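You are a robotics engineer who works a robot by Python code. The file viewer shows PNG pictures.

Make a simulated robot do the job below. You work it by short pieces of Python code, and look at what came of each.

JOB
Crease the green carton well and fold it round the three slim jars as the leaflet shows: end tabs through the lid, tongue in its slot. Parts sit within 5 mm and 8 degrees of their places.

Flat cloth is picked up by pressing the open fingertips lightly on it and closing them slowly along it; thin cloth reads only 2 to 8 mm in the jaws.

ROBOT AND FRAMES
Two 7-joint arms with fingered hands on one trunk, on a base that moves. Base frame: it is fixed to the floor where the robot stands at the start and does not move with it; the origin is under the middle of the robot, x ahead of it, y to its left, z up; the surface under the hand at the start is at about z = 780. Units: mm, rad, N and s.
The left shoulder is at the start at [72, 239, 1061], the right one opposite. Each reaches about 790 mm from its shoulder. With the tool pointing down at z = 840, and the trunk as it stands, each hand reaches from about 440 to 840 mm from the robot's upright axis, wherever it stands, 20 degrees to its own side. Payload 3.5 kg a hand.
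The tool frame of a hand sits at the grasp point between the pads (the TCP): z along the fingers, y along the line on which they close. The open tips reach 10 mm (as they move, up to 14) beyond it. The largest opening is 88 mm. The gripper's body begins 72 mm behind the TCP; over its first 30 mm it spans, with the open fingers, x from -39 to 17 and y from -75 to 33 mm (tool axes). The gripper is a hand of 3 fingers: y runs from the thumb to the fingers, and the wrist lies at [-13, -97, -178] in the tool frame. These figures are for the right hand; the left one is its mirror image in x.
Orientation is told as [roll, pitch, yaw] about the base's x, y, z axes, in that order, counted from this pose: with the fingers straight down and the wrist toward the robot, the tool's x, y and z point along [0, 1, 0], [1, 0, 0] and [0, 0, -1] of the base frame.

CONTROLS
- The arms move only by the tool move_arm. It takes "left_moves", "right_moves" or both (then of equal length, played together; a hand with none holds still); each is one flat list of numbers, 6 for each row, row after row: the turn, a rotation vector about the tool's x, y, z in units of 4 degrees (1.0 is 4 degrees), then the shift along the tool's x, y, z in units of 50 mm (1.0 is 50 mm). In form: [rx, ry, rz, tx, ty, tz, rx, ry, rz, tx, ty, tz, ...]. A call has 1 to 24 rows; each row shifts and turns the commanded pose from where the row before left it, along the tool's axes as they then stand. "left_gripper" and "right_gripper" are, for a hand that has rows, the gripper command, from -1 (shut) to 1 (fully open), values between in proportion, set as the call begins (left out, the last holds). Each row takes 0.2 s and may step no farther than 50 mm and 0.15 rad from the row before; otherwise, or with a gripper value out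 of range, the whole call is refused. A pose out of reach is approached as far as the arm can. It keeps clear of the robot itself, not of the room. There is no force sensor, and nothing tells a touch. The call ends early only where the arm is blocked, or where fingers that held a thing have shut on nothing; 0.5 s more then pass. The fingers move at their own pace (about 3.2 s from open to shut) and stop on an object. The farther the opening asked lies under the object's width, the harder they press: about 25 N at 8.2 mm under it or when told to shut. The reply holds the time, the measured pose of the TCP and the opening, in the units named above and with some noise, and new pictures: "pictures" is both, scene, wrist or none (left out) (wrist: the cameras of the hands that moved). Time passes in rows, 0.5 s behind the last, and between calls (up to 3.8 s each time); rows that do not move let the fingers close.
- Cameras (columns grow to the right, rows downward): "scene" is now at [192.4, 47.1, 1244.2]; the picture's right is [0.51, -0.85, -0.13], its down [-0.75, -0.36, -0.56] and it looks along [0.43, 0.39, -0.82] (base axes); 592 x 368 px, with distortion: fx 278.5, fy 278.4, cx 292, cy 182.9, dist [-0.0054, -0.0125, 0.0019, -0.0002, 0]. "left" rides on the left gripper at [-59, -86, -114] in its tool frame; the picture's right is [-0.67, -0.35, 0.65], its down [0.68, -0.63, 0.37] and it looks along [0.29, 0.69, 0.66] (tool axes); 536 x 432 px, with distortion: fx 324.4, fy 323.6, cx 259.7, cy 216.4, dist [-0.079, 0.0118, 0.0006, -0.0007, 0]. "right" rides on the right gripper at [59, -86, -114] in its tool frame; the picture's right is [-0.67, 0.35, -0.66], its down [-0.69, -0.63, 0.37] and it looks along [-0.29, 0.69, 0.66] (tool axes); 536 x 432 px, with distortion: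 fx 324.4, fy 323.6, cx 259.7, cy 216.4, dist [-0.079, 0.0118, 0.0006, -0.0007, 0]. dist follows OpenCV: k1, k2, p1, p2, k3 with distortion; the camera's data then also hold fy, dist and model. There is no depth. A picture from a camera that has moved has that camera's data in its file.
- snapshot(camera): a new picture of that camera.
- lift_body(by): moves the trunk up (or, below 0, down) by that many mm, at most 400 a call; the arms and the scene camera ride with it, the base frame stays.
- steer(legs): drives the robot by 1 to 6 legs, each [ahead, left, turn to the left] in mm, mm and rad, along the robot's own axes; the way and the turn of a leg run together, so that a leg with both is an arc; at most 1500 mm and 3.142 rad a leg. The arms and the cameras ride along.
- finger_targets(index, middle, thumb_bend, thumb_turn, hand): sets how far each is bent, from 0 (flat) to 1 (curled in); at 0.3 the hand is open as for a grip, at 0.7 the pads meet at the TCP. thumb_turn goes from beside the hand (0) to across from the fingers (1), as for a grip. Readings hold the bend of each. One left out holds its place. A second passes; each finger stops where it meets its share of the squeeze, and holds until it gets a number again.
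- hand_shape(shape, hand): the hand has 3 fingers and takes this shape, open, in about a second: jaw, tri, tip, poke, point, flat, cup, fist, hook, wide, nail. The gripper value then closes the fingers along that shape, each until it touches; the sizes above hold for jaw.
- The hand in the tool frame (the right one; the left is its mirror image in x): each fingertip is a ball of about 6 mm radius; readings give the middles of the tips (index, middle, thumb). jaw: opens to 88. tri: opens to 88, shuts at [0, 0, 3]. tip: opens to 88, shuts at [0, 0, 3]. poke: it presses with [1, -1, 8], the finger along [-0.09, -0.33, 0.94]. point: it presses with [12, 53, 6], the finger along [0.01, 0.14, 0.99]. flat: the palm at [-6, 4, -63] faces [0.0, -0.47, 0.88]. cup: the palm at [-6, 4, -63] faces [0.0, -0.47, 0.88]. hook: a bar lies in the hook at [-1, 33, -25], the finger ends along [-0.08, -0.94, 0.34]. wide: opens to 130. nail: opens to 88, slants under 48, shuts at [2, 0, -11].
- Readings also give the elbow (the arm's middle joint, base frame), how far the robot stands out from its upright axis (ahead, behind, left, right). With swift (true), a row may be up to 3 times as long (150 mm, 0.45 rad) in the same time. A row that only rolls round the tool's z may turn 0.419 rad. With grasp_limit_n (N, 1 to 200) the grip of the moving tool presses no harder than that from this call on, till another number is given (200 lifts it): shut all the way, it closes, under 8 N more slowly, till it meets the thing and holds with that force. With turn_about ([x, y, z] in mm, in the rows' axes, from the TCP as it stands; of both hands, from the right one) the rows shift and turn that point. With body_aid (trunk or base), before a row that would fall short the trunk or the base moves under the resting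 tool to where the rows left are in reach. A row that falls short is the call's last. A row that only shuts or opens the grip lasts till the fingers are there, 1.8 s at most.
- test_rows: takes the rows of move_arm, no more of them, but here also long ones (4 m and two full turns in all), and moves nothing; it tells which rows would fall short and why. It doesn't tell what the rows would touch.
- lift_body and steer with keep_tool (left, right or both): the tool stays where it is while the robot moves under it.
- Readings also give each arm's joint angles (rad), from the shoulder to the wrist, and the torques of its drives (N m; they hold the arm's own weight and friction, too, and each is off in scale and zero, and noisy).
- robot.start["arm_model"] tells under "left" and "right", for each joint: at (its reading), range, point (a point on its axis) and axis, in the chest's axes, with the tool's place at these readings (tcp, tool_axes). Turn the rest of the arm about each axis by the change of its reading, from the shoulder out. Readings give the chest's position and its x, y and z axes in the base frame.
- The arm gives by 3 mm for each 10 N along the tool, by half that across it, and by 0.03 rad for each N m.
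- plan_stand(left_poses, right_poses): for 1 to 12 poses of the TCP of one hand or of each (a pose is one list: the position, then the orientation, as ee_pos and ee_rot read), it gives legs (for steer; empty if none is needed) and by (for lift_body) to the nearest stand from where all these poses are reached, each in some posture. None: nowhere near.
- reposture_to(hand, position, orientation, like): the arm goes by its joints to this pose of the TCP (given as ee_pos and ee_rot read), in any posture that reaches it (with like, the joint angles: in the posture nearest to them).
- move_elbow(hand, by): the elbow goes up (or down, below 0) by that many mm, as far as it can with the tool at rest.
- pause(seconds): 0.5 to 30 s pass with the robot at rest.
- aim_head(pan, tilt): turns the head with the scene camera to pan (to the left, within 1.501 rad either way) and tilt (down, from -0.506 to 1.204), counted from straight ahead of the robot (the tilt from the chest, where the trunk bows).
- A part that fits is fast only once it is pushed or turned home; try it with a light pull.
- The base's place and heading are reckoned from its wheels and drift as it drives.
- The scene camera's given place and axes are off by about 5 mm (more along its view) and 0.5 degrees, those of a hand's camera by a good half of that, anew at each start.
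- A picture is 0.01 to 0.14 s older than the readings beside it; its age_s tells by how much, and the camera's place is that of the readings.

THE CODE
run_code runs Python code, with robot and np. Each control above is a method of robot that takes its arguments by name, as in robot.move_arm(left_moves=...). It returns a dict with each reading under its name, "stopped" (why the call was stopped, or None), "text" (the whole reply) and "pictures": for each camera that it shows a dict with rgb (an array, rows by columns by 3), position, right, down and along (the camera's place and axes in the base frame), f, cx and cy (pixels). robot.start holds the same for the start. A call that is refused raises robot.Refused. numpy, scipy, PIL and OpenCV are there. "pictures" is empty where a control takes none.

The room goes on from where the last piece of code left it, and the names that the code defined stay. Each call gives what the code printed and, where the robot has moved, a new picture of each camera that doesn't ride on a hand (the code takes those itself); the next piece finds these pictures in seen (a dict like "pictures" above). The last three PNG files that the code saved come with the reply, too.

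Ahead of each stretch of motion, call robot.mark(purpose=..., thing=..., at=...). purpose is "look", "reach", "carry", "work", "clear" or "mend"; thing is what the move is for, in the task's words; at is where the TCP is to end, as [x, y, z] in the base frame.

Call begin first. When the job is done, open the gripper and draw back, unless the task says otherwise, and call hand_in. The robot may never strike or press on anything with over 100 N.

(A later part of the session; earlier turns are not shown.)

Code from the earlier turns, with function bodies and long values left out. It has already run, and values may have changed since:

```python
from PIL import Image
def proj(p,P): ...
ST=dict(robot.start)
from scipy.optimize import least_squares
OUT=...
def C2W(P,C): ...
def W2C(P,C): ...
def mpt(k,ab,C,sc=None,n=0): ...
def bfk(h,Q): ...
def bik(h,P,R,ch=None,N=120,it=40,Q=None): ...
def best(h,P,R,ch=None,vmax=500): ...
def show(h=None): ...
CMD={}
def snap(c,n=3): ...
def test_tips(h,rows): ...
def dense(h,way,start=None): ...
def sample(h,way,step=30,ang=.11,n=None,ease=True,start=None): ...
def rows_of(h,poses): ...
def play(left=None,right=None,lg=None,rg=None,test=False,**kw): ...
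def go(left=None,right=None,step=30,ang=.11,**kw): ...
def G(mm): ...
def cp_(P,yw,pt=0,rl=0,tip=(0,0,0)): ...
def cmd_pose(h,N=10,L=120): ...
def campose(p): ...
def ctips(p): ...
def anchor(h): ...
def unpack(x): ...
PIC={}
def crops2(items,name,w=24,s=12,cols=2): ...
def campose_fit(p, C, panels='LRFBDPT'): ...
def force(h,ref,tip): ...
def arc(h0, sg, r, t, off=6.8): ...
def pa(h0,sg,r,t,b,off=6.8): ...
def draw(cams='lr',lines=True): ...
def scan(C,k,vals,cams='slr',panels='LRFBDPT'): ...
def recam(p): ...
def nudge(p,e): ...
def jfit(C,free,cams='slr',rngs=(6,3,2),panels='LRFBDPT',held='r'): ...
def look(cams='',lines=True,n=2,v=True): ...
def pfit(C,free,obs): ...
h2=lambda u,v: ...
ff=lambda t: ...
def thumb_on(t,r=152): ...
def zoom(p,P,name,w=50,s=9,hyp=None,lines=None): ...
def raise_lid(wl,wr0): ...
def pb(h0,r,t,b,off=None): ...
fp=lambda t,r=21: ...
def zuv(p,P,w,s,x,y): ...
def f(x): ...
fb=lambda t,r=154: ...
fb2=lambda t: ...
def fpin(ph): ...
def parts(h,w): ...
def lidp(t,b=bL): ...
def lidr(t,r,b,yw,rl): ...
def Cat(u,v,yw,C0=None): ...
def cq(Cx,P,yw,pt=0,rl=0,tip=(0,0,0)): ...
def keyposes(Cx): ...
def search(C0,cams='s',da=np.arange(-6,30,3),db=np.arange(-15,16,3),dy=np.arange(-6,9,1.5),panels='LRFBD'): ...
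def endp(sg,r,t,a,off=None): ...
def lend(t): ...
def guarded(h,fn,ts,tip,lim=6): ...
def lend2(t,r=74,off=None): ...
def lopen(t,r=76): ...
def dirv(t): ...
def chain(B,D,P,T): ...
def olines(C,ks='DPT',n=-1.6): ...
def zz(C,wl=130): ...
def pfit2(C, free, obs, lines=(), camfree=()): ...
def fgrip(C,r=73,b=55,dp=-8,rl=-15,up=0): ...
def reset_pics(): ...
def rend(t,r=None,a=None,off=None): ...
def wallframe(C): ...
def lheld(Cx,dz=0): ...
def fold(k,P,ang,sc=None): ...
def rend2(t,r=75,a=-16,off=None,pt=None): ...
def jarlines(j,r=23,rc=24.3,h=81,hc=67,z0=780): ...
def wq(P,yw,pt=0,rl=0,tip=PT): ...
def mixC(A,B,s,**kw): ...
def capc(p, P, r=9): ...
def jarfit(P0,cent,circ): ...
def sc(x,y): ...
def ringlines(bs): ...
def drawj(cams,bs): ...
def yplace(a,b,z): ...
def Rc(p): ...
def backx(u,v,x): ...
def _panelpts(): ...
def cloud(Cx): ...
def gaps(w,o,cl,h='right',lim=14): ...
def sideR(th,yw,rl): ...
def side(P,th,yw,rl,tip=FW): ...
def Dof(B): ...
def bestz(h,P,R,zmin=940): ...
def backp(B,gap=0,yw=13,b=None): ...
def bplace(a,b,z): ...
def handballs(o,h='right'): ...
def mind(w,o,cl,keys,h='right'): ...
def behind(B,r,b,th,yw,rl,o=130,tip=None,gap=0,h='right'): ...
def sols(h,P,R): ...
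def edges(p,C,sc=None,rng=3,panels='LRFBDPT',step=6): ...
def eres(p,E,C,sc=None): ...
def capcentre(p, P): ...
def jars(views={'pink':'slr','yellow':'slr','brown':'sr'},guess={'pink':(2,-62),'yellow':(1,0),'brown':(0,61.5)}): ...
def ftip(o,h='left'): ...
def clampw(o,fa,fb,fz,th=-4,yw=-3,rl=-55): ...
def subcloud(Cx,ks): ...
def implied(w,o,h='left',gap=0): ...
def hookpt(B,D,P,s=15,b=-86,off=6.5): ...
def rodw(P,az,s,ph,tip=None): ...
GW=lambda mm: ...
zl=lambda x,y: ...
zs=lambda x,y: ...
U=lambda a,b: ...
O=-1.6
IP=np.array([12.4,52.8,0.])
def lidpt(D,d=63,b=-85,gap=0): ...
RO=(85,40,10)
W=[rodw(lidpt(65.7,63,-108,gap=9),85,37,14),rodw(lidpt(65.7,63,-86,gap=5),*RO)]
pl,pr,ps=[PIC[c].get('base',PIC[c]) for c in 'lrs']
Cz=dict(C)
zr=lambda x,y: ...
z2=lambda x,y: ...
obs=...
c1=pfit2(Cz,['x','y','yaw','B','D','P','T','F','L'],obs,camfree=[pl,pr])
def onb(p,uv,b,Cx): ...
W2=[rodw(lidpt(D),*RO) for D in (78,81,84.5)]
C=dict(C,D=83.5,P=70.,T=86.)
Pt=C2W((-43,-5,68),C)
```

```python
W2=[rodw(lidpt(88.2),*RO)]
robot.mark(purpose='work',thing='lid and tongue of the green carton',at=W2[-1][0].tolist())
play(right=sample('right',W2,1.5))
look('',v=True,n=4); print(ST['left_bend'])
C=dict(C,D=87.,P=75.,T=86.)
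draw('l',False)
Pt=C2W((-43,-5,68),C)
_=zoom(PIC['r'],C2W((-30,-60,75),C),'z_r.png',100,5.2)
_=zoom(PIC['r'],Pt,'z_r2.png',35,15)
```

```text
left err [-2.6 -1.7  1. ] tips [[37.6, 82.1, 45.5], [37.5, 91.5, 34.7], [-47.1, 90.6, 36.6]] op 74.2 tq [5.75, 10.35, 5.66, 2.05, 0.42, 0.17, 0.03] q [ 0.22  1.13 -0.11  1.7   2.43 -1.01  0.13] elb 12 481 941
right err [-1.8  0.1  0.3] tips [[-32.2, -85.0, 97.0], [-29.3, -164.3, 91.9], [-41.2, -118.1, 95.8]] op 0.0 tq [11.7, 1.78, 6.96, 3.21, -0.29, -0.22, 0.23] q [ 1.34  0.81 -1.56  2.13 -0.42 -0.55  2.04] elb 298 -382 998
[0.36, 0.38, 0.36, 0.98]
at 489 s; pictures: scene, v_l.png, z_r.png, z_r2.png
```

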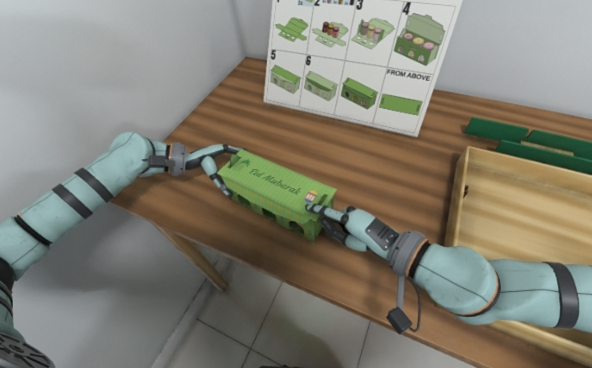

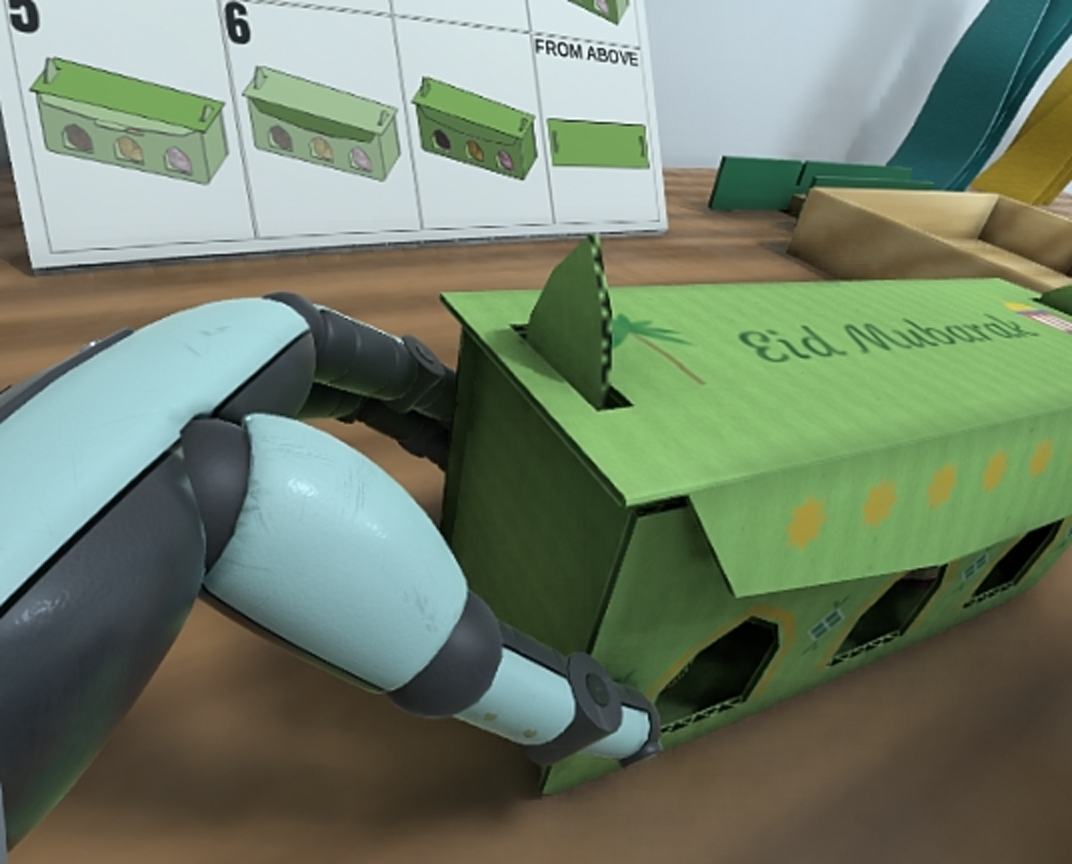

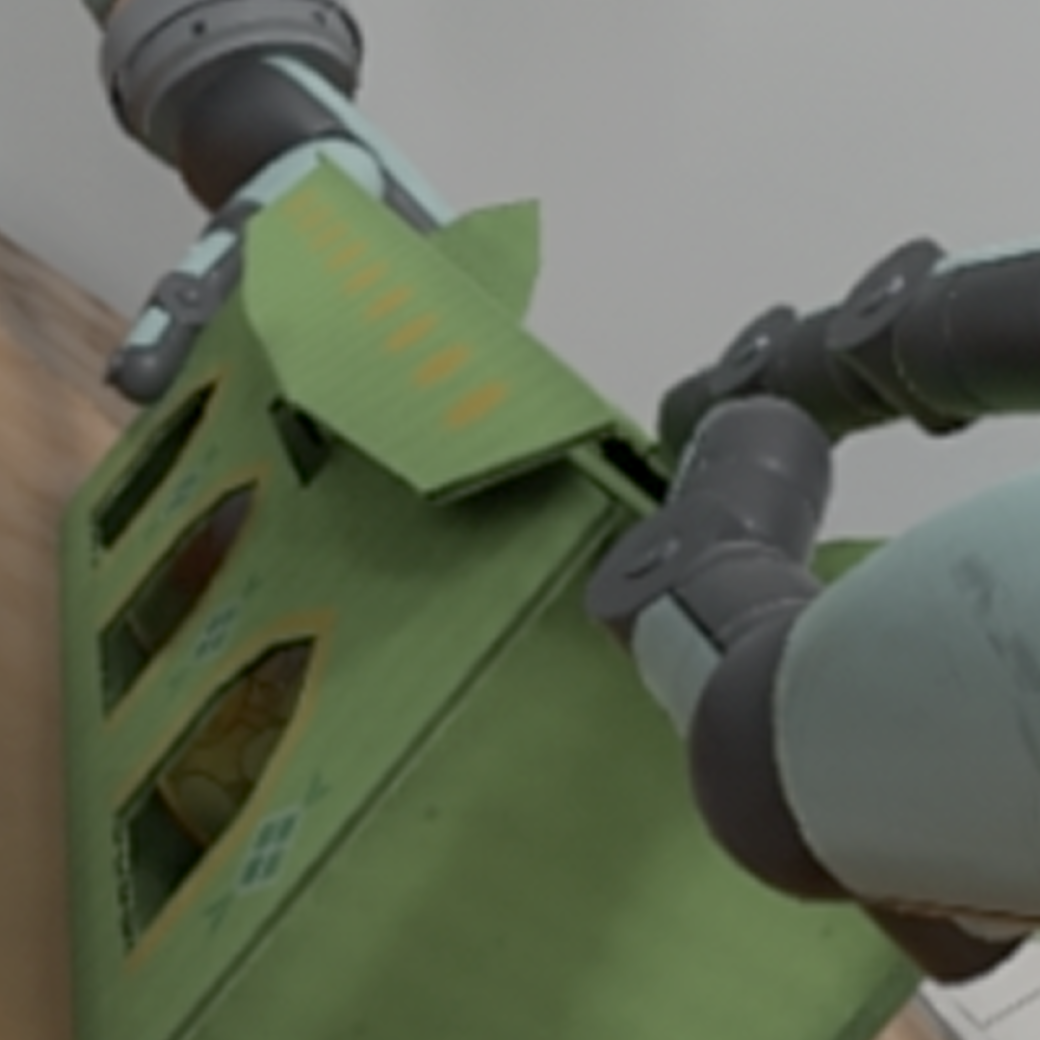

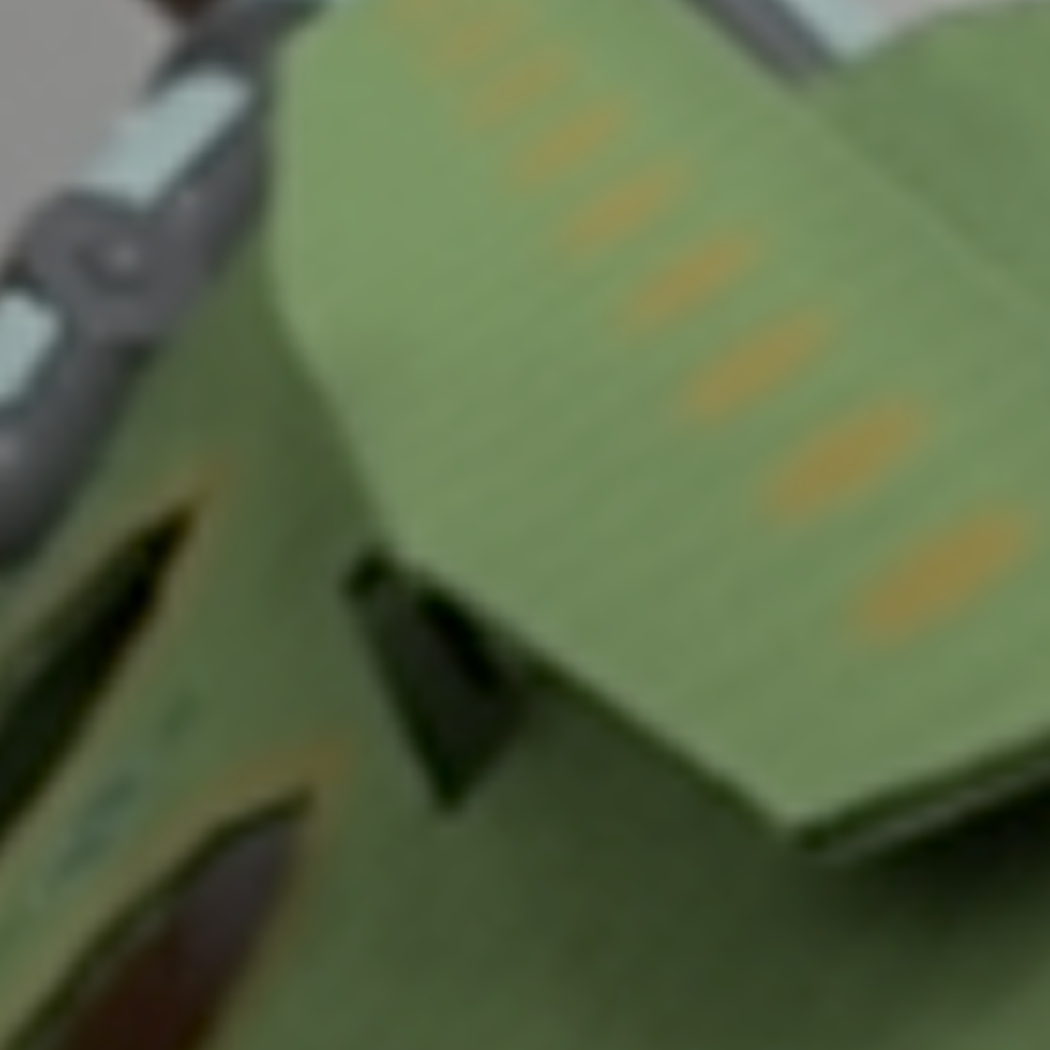

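```python
W2=[rodw(lidpt(91),*RO)]
robot.mark(purpose='work',thing='lid and tongue of the green carton',at=W2[-1][0].tolist())
play(right=sample('right',W2,1.5))
look('',v=True,n=4); print(ST['left_bend'])
draw('l',False)
Pt=C2W((-43,-5,68),C)
_=zoom(PIC['r'],C2W((-30,-60,75),C),'z_r.png',100,5.2)
_=zoom(PIC['r'],Pt,'z_r2.png',35,15)
```

```text
left err [-2.6 -1.7  1. ] tips [[37.6, 82.2, 45.5], [37.5, 91.6, 34.7], [-47.1, 90.7, 36.6]] op 74.2 tq [5.52, 10.39, 5.61, 2.11, 0.31, 0.23, 0.03] q [ 0.22  1.13 -0.12  1.7   2.43 -1.01  0.13] elb 12 481 941
right err [-1.3 -2.1 -0.1] tips [[-30.7, -86.1, 95.3], [-29.1, -166.5, 88.3], [-41.1, -120.3, 92.3]] op 0.0 tq [11.22, 1.97, 5.12, 2.61, -0.06, -0.12, 0.12] q [ 1.32  0.81 -1.56  2.12 -0.44 -0.54  2.04] elb 295 -384 994
[0.36, 0.38, 0.36, 0.98]
at 490 s; pictures: scene, v_l.png, z_r.png, z_r2.png
```

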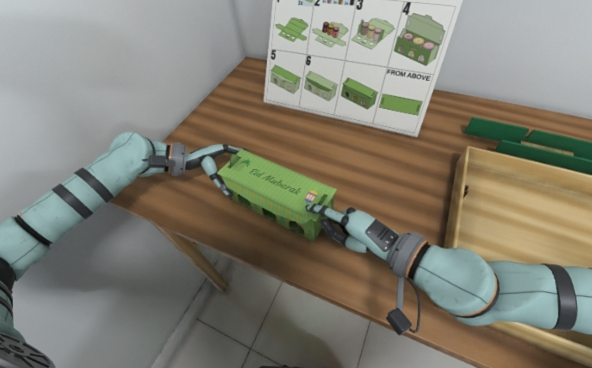

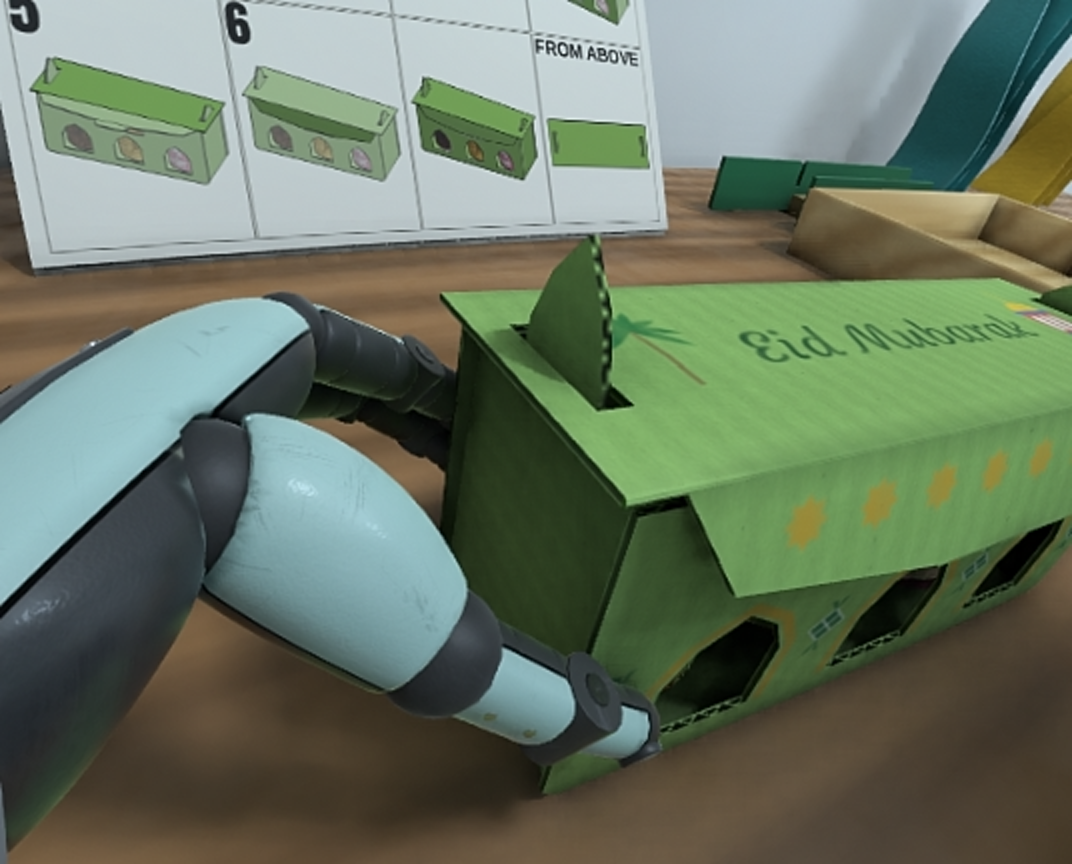

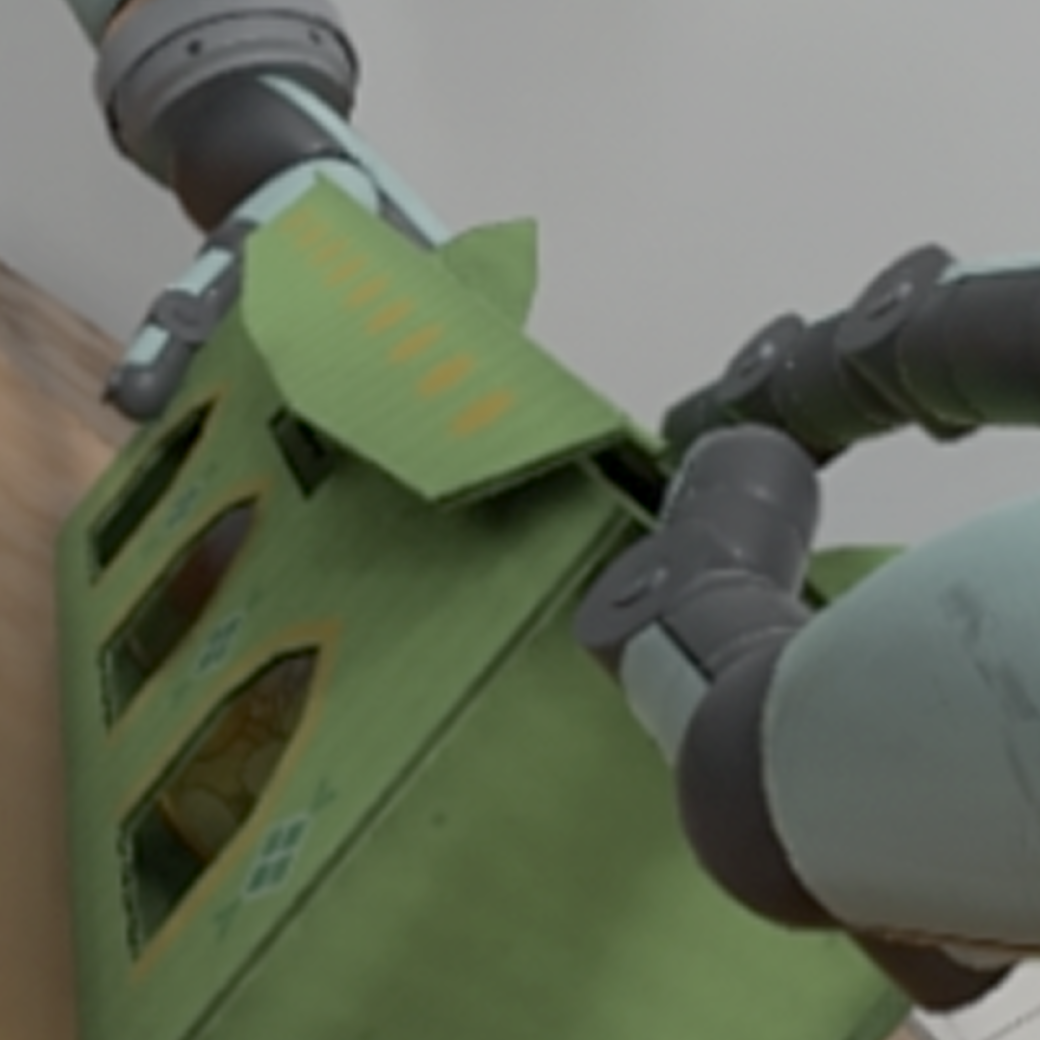

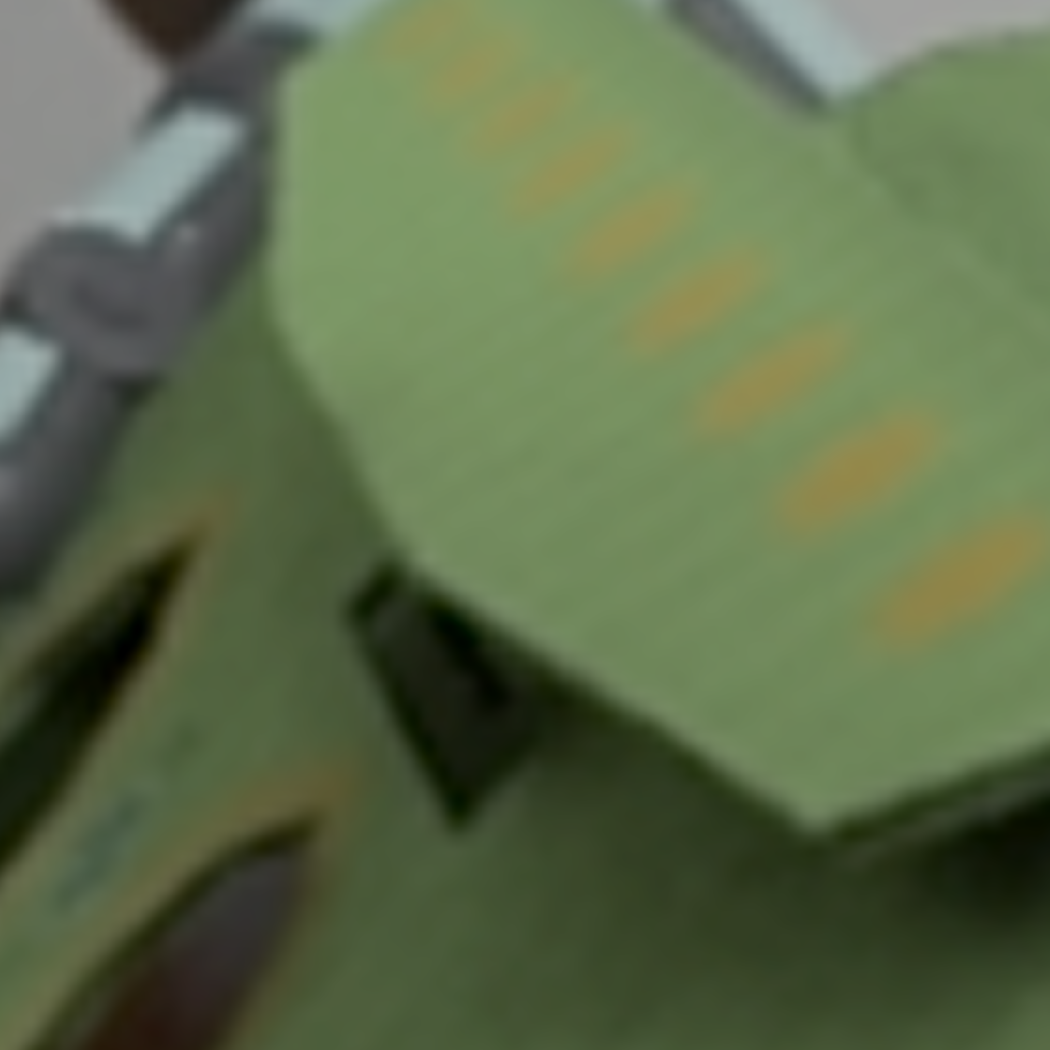

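```python
look('',v=False,n=10)
pl,pr,ps=[PIC[c].get('base',PIC[c]) for c in 'lrs']; Cz=dict(C)
zr=lambda x,y:zuv(pr,C2W((-30,-60,75),Cz),100,5.2,x,y); z2=lambda x,y:zuv(pr,C2W((-43,-5,68),Cz),35,15,x,y)
obs=[(pr,'F',U(-125,-100.3),O,zr(618,507)),(pr,'F',U(-38.2,100.3),O,zr(57,533)),(pr,'P',U(215.1,-84.9),O,z2(815,832)),(pr,'P',U(215.1,84.9),O,z2(280,72)),(pr,'D',U(195.3,106.8),O,zr(318,172)),(pr,'P',U(195.3,-96.1),O,zr(622,427)),
(pr,'F',U(-94.9,22.3),O,z2(345,610)),(pr,'F',U(-101.5,-22.3),O,z2(540,732)),(pr,'F',U(-94.9,-22.3),O,z2(458,835)),(pr,'P',U(223.3,-27.2),O,z2(430,580)),
(pl,'L',U(-2.7,210),O,h2(588,237)),(pl,'D',U(119.7,106.8),O,h2(441,294)),(pl,'D',U(195.3,106.8),O,h2(625,498)),(pl,'F',U(-125,100.3),O,h2(639,518)),(pl,'F',U(-38.2,100.3),O,h2(544,796)),(pl,'P',U(215.1,84.9),O,h2(737,597))]
c1=pfit2(Cz,['x','y','yaw','B','D','P','F','L'],obs,camfree=[pl,pr])
print(np.round(chain(c1['B'],c1['D'],c1['P'],90),1))
def boost(p,P,w,s,top=70,lines=None):
    q=dict(p); q['rgb']=np.clip(p['rgb'].astype(float)*255/top,0,255); return zoom(q,P,None,w,s,lines=lines)
Image.fromarray(boost(pr,C2W((-43,-12,62),C),20,26,90)).save('z_r.png')
_=zoom(ps,C2W((-5,-80,85),C),'z_s.png',35,15)
Image.fromarray(boost(pl,C2W((-12,100,85),C),85,6,200)).save('z_l.png')
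```

```text
pfit2 {'x': 333.03, 'y': 248.76, 'yaw': 1.27, 'B': 89.67, 'D': 86.12, 'P': 77.8, 'F': 89.85, 'L': 91.31} [ 0.4 -0.1 -0.5  0.7  0.2  0.9 -0.2  0.5  0.5 -1.  -0.6 -1.   0.4 -0.3  0.8  0.4  0.7  0.5 -1.4 -0.5 -0.   1.3 -0.7 -0.8  0.3 -1.1  1.8 -0.5 -1.4  0.3 -0.8
  0.9] [ 0.1  0.7  0.8 -0.1 -0.7  1. ]
[[ 33.   87.2]
 [-42.4  92.7]
 [-50.3  65.9]
 [-38.7  62.5]]
at 490 s; pictures: z_r.png, z_s.png, z_l.png
```

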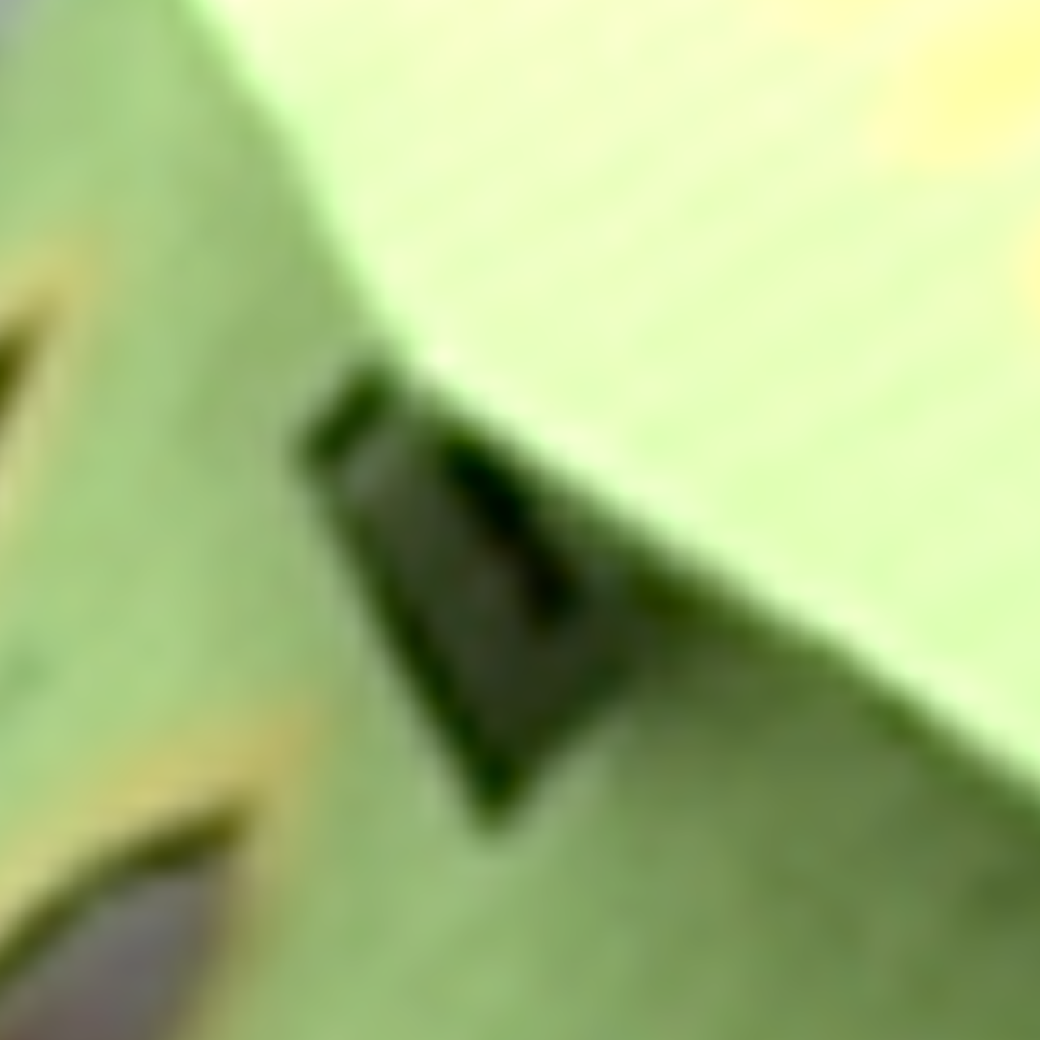

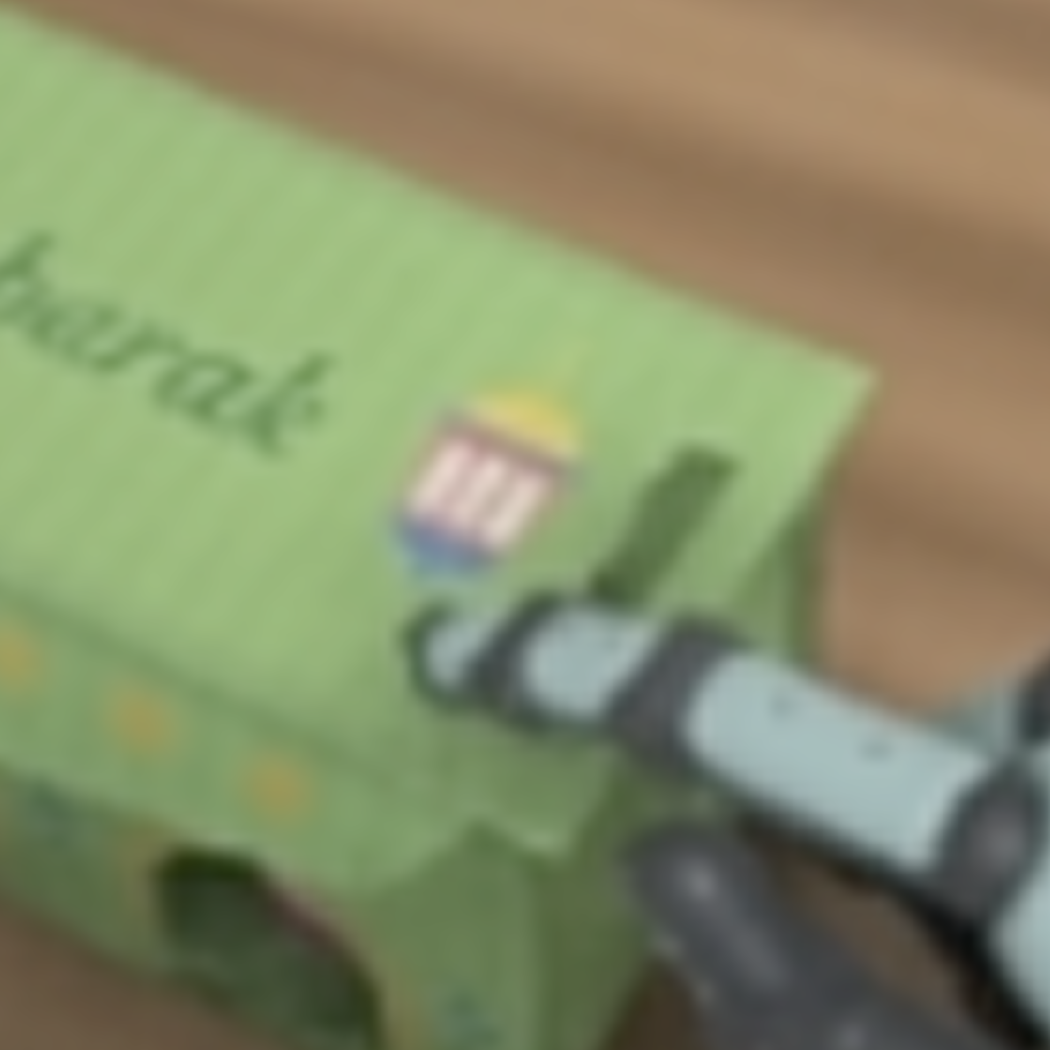

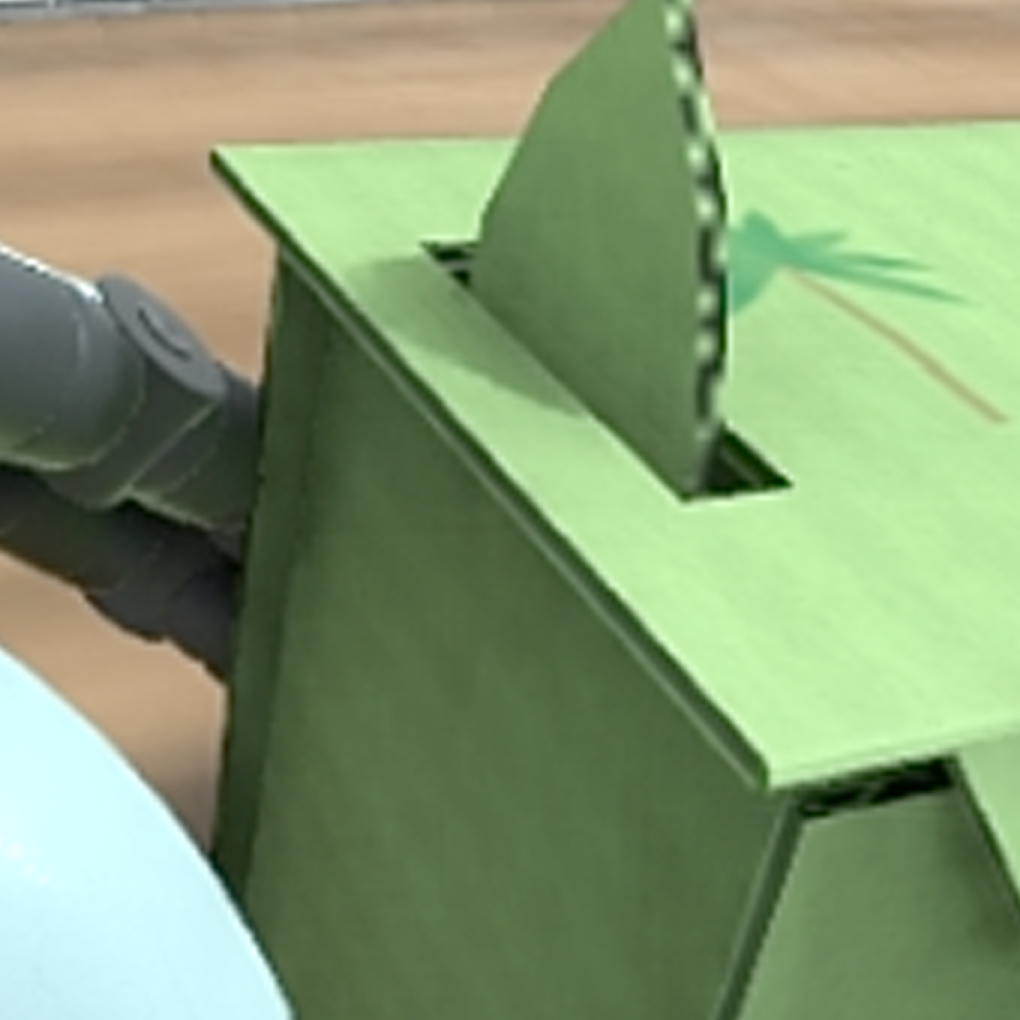

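```python
C=dict(c1,T=89.)
print('force',force('right',np.array([11.6,1.88,6.95,2.95,-.28,-.22,.22]),IP).round(1))
print('cam l',W2C(np.array(pl['position']),C).round(1),'cam r',W2C(np.array(pr['position']),C).round(1))
zl2=lambda x,y:zuv(pl,C2W((-12,100,85),Cz),85,6,x,y)
for nm,uv,b in (('lid rear top',zl2(214,149),106.8),('lid front top',zl2(770,770),106.8),('lid front bot',zl2(766,790),106.8),('slot rear',zl2(418,243),98.6),('slot front',zl2(686,501),98.6),('slot front in',zl2(795,486),91.3),('wall top',zl2(803,828),100.3),('wall bot',h2(544,796),100.3),
   ('tab rear root',h2(527,346),95.7),('tab front root',h2(596,427),95.7),('tab tip',h2(588,237),95.1),('flap corner',h2(737,597),84.9),('slot BL',h2(897,552),22.3),('slot TR',h2(1013,499),-22.3),('slot BR',h2(1003,517),-22.3)):
    print(nm,onb(pl,uv,b,C).round(1))
for nm,uv,b in (('wall top',zr(618,507),-100.3),('flap hinge',zr(622,427),-96.1),('flap corner',z2(815,832),-84.9),('Q',z2(430,580),-27.2),('slot TR',z2(540,732),-22.3),('slot BR',z2(458,835),-22.3),('lid FL',zr(318,172),106.8),('tabL tip',zr(537,218),94)):
    print('R',nm,onb(pr,uv,b,C).round(1))
Image.fromarray(boost(pr,C2W((-35,-97,88),C),35,15,130)).save('z_r.png')
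draw('r',False)
```

```text
force [-0.   1.2  2.7]
cam l [-91.9 152.  146.2] cam r [-111.9 -248.4   92.9]
lid rear top [30.4 89. ]
lid front top [-43.5  93.9]
lid front bot [-43.6  92.9]
slot rear [12.6 90. ]
slot front [-22.4  92.6]
slot front in [-21.9  92.3]
wall top [-39.9  85.6]
wall bot [-41.3   3.1]
tab rear root [ 9.  86.8]
tab front root [-19.2  86.7]
tab tip [ -3.8 113.9]
flap corner [-50.2  74.7]
slot BL [-41.6  57.2]
slot TR [-40.9  61.8]
slot BR [-41.5  56.2]
R wall top [-40.3  85.8]
R flap hinge [-43.5  92. ]
R flap corner [-50.1  73.7]
R Q [-50.9  65.8]
R slot TR [-40.7  62.3]
R slot BR [-40.7  55.9]
R lid FL [-42.1  92.2]
R tabL tip [ -3.5 113.6]
at 490 s; pictures: z_r.png, v_r.png
```

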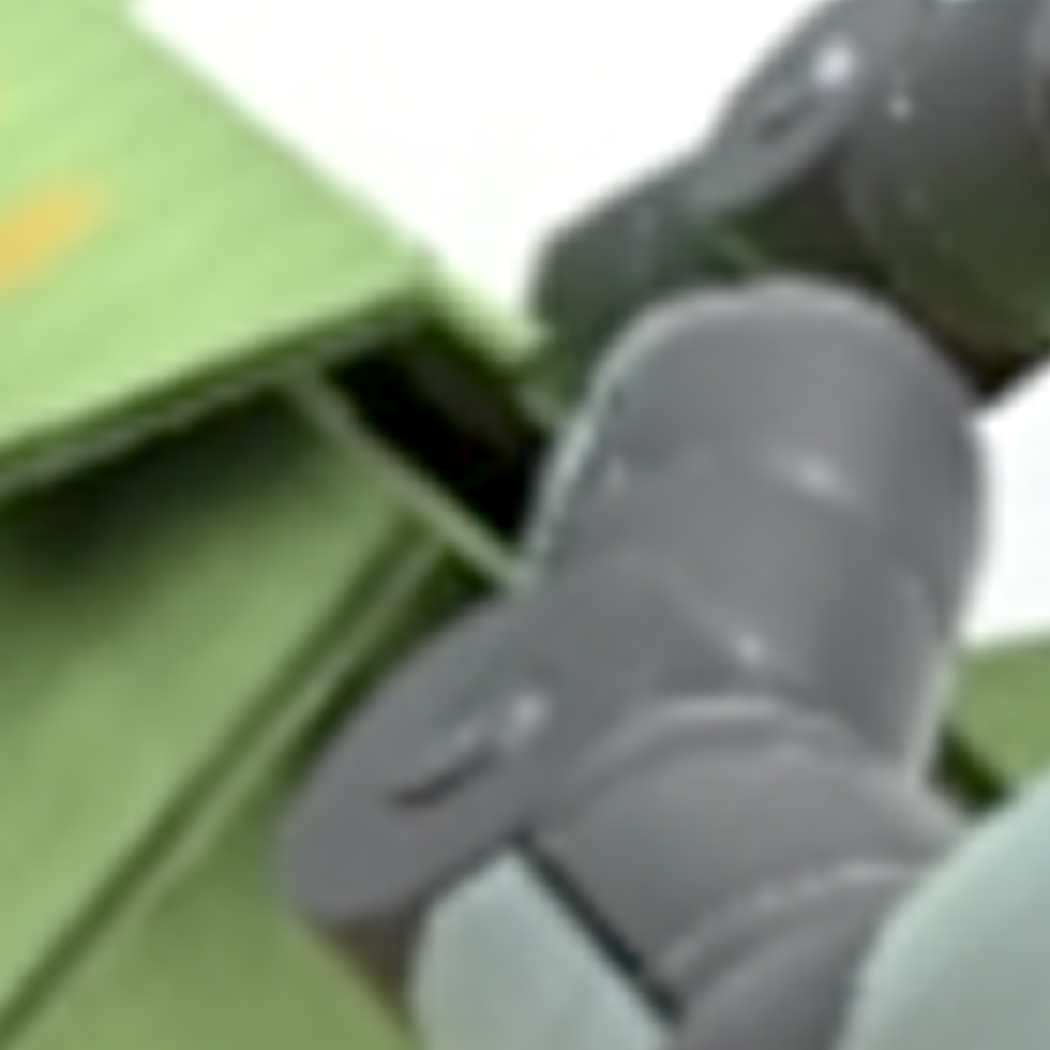

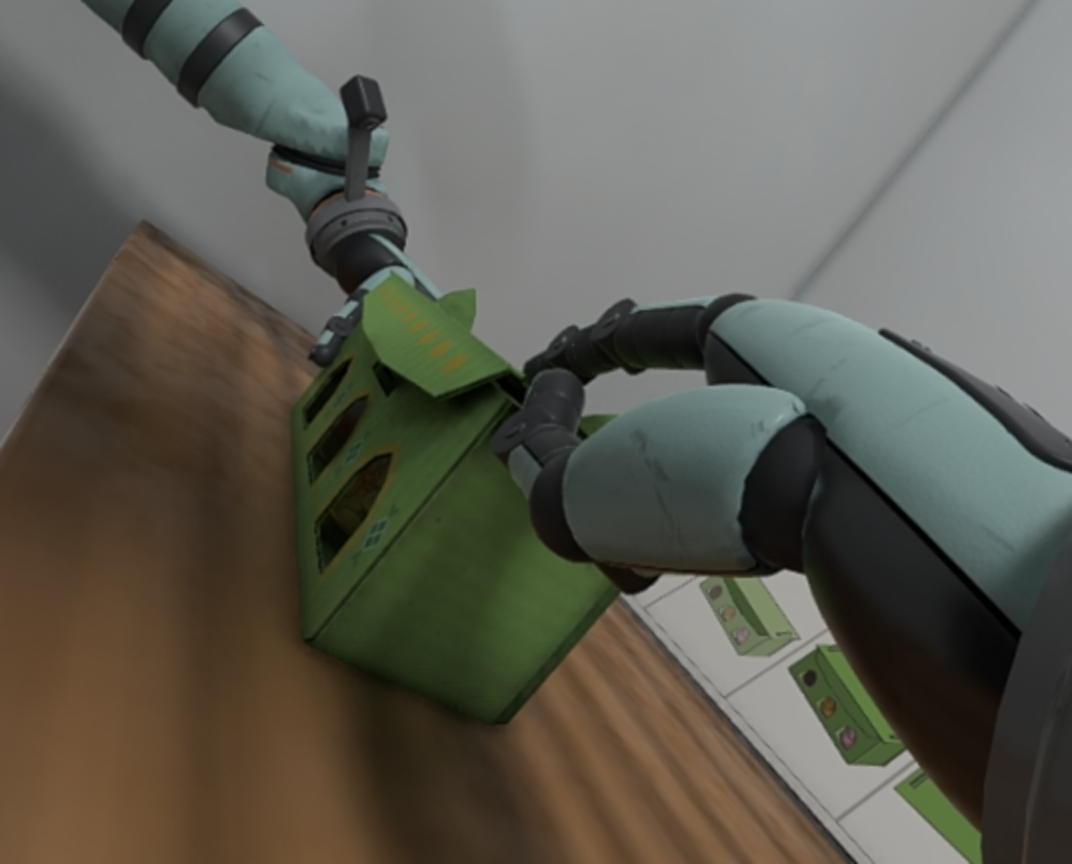

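```python
Cold=dict(C,x=333.88,y=250.98,yaw=np.radians(1.28))
q=dict(pr); q['position']=np.array(pr['position'])+C2W((-36.6,-119.2,109.2),Cold)-C2W((-41.1,-120.3,92.3),Cold)
c0=proj(q,C2W((-30,-60,80),Cold))[0]
tz=lambda P:((proj(q,C2W(P,C))-c0+100)*5.2).round(0)
print('wall top R',tz((-39.8,-100.3,86.8)),'seen (566,548)')
th=np.radians(np.arange(0,360,45))
for nm,(a,b) in {'pink':(3.2,-62),'yellow':(1.5,.6),'brown':(.2,61.8)}.items():
    print(nm,tz(np.c_[a+27.5*np.cos(th),b+27.5*np.sin(th),np.full(8,82.5)]).tolist())
a=boost(pr,C2W((-39,-30,30),C),50,10,140); b=boost(pl,C2W((-39,20,30),C),100,5,160)
Image.fromarray(a).save('z_r.png'); Image.fromarray(b).save('z_l.png')
_=zoom(pl,np.array(pl['position'])+500*(np.array(pl['along'])+(235-259.7)/324*np.array(pl['right'])+(66-216)/320*np.array(pl['down'])),'z_s.png',100,5.2)
```

```text
wall top R [[575. 557.]] seen (566,548)
pink [[871.0, 750.0], [781.0, 662.0], [667.0, 572.0], [580.0, 518.0], [570.0, 537.0], [665.0, 635.0], [808.0, 749.0], [891.0, 792.0]]
yellow [[717.0, 574.0], [649.0, 510.0], [556.0, 435.0], [479.0, 384.0], [463.0, 388.0], [531.0, 456.0], [644.0, 546.0], [720.0, 594.0]]
brown [[614.0, 458.0], [561.0, 407.0], [482.0, 343.0], [414.0, 296.0], [397.0, 294.0], [449.0, 346.0], [542.0, 420.0], [610.0, 466.0]]
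at 490 s; pictures: z_r.png, z_l.png, z_s.png
```

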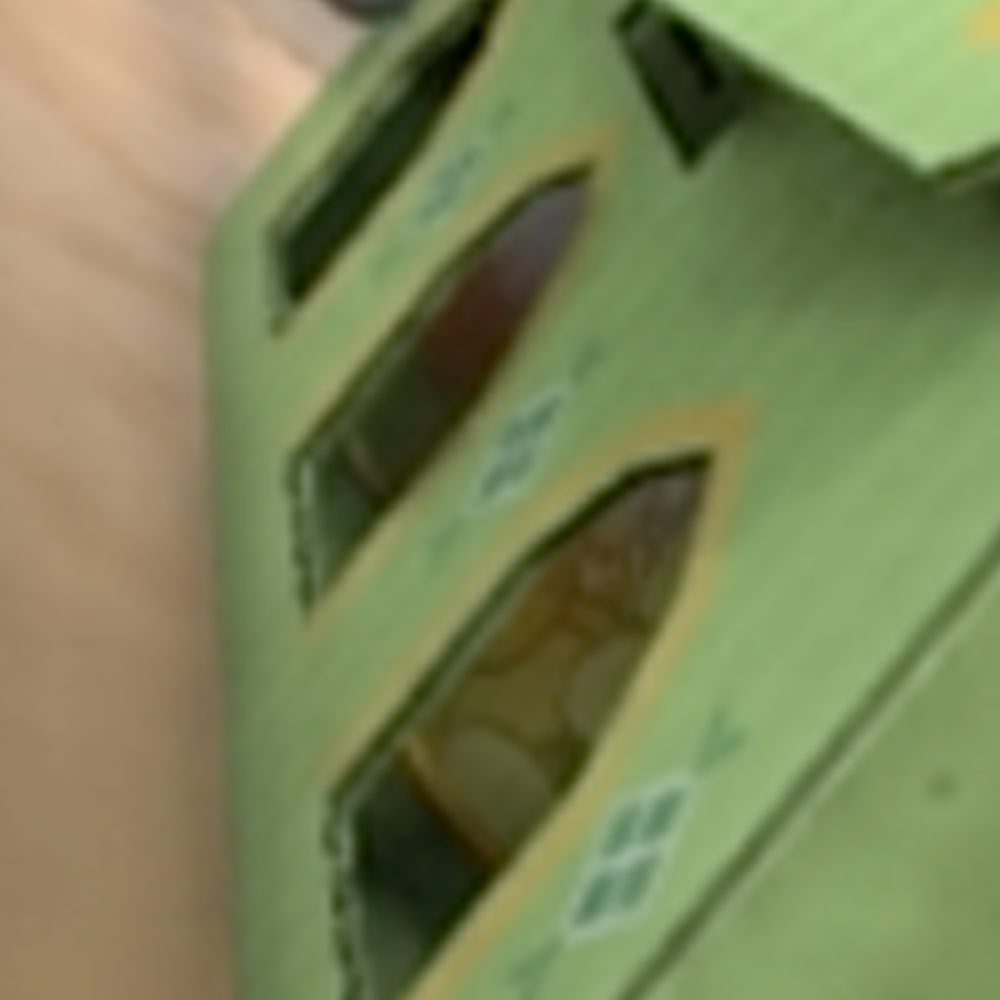

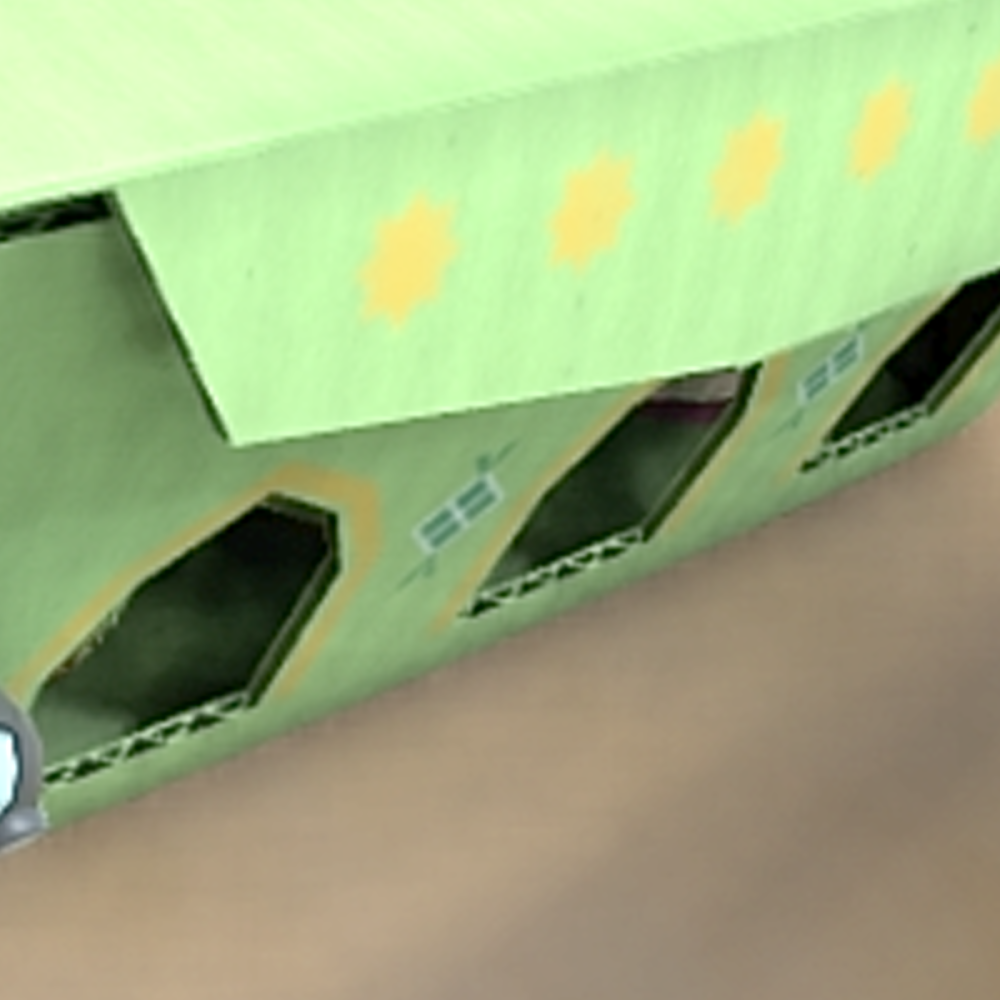

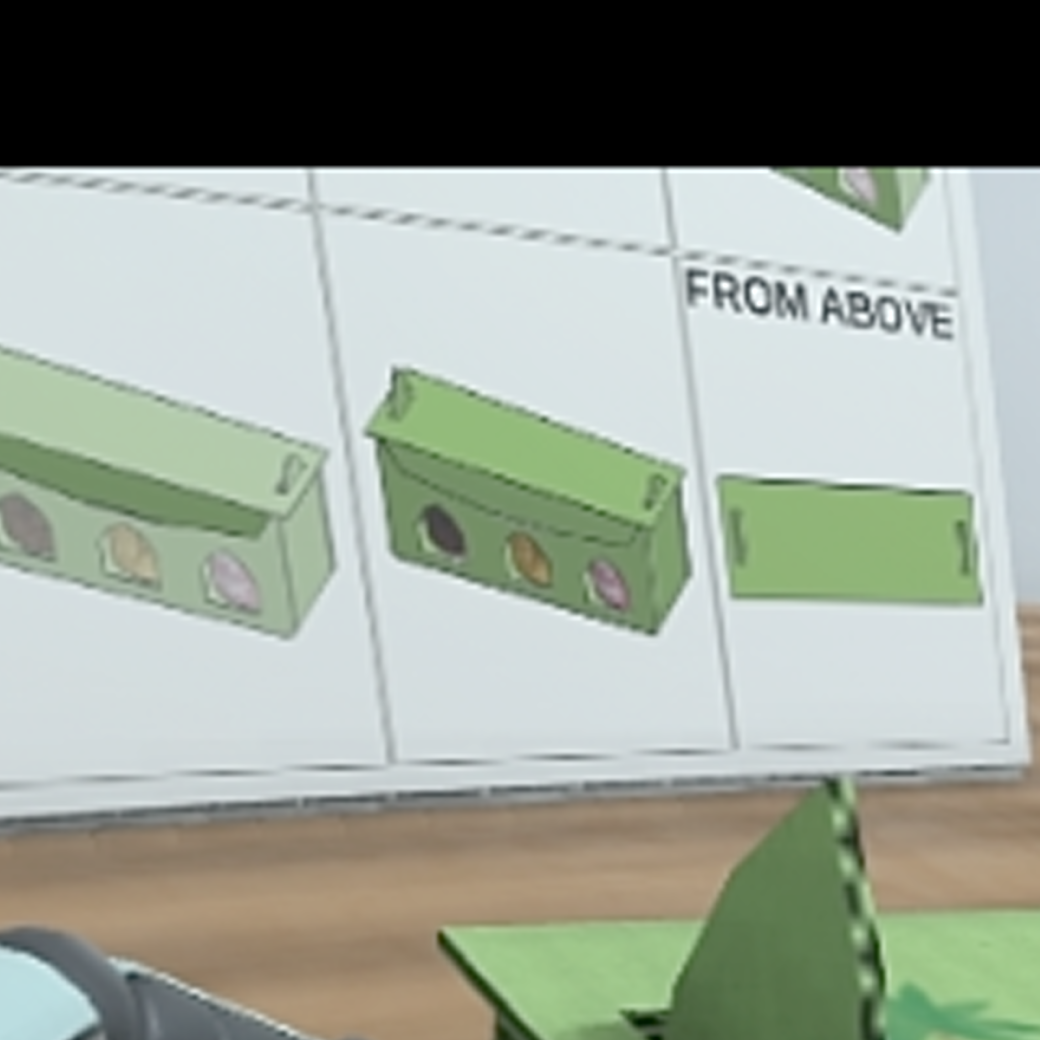

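```python
TQ0=np.array([11.6,1.88,6.95,2.95,-.28,-.22,.22])
def lidshift(p0,p1):
    a=p0['rgb'][195:225,340:420].astype(np.float32).mean(2); 
    g=lambda p:p['rgb'][240:275,385:455,0].astype(np.float32)/p['rgb'][240:275,385:455,1].astype(np.float32).clip(1)
    f=lambda p:np.array([(np.clip(g(p)-.9,0,1)*X).sum()/np.clip(g(p)-.9,0,1).sum() for X in np.meshgrid(np.arange(70),np.arange(35))])
    return (f(p1)-f(p0)).round(1)
plref=pl
P91=np.array(lidpt(91))
w=rodw(P91+[0,0,-3],*RO)
robot.mark(purpose='work',thing='lid of the green carton',at=w[0].tolist())
play(right=sample('right',[w],1.5))
look('',v=True,n=4); print(force('right',TQ0,IP).round(1),ST['right_bend'],ST['right_fingertips'],lidshift(plref,PIC['l']))
draw('l',False)
_=zoom(PIC['r'],C2W((-30,-60,75),C),'z_r.png',100,5.2)
Image.fromarray(boost(PIC['r'],C2W((-43,-12,62),C),20,26,90)).save('z_r2.png')
```

```text
left err [-2.7 -1.6  1. ] tips [[38.4, 84.4, 45.5], [38.2, 93.9, 34.7], [-46.3, 92.9, 36.6]] op 74.3 tq [5.68, 10.64, 5.51, 2.12, 0.36, 0.18, 0.01] q [ 0.22  1.13 -0.12  1.7   2.43 -1.01  0.13] elb 12 481 941
right err [-3.  -1.1 -0.5] tips [[-31.5, -86.0, 90.3], [-30.0, -165.4, 85.5], [-42.0, -119.3, 89.4]] op 0.0 tq [10.05, 2.97, 5.22, 2.69, -0.07, -0.06, 0.15] q [ 1.31  0.81 -1.56  2.12 -0.45 -0.54  2.03] elb 296 -387 995
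[0.5 4.6 2.2] [0.28, 1.0, 1.0, 0.88] [[11.1, 53.0, 0.4], [-7.5, -6.5, -49.1], [14.2, 26.2, -21.7]] [-3.2  8.4]
at 491 s; pictures: scene, v_l.png, z_r.png, z_r2.png
```

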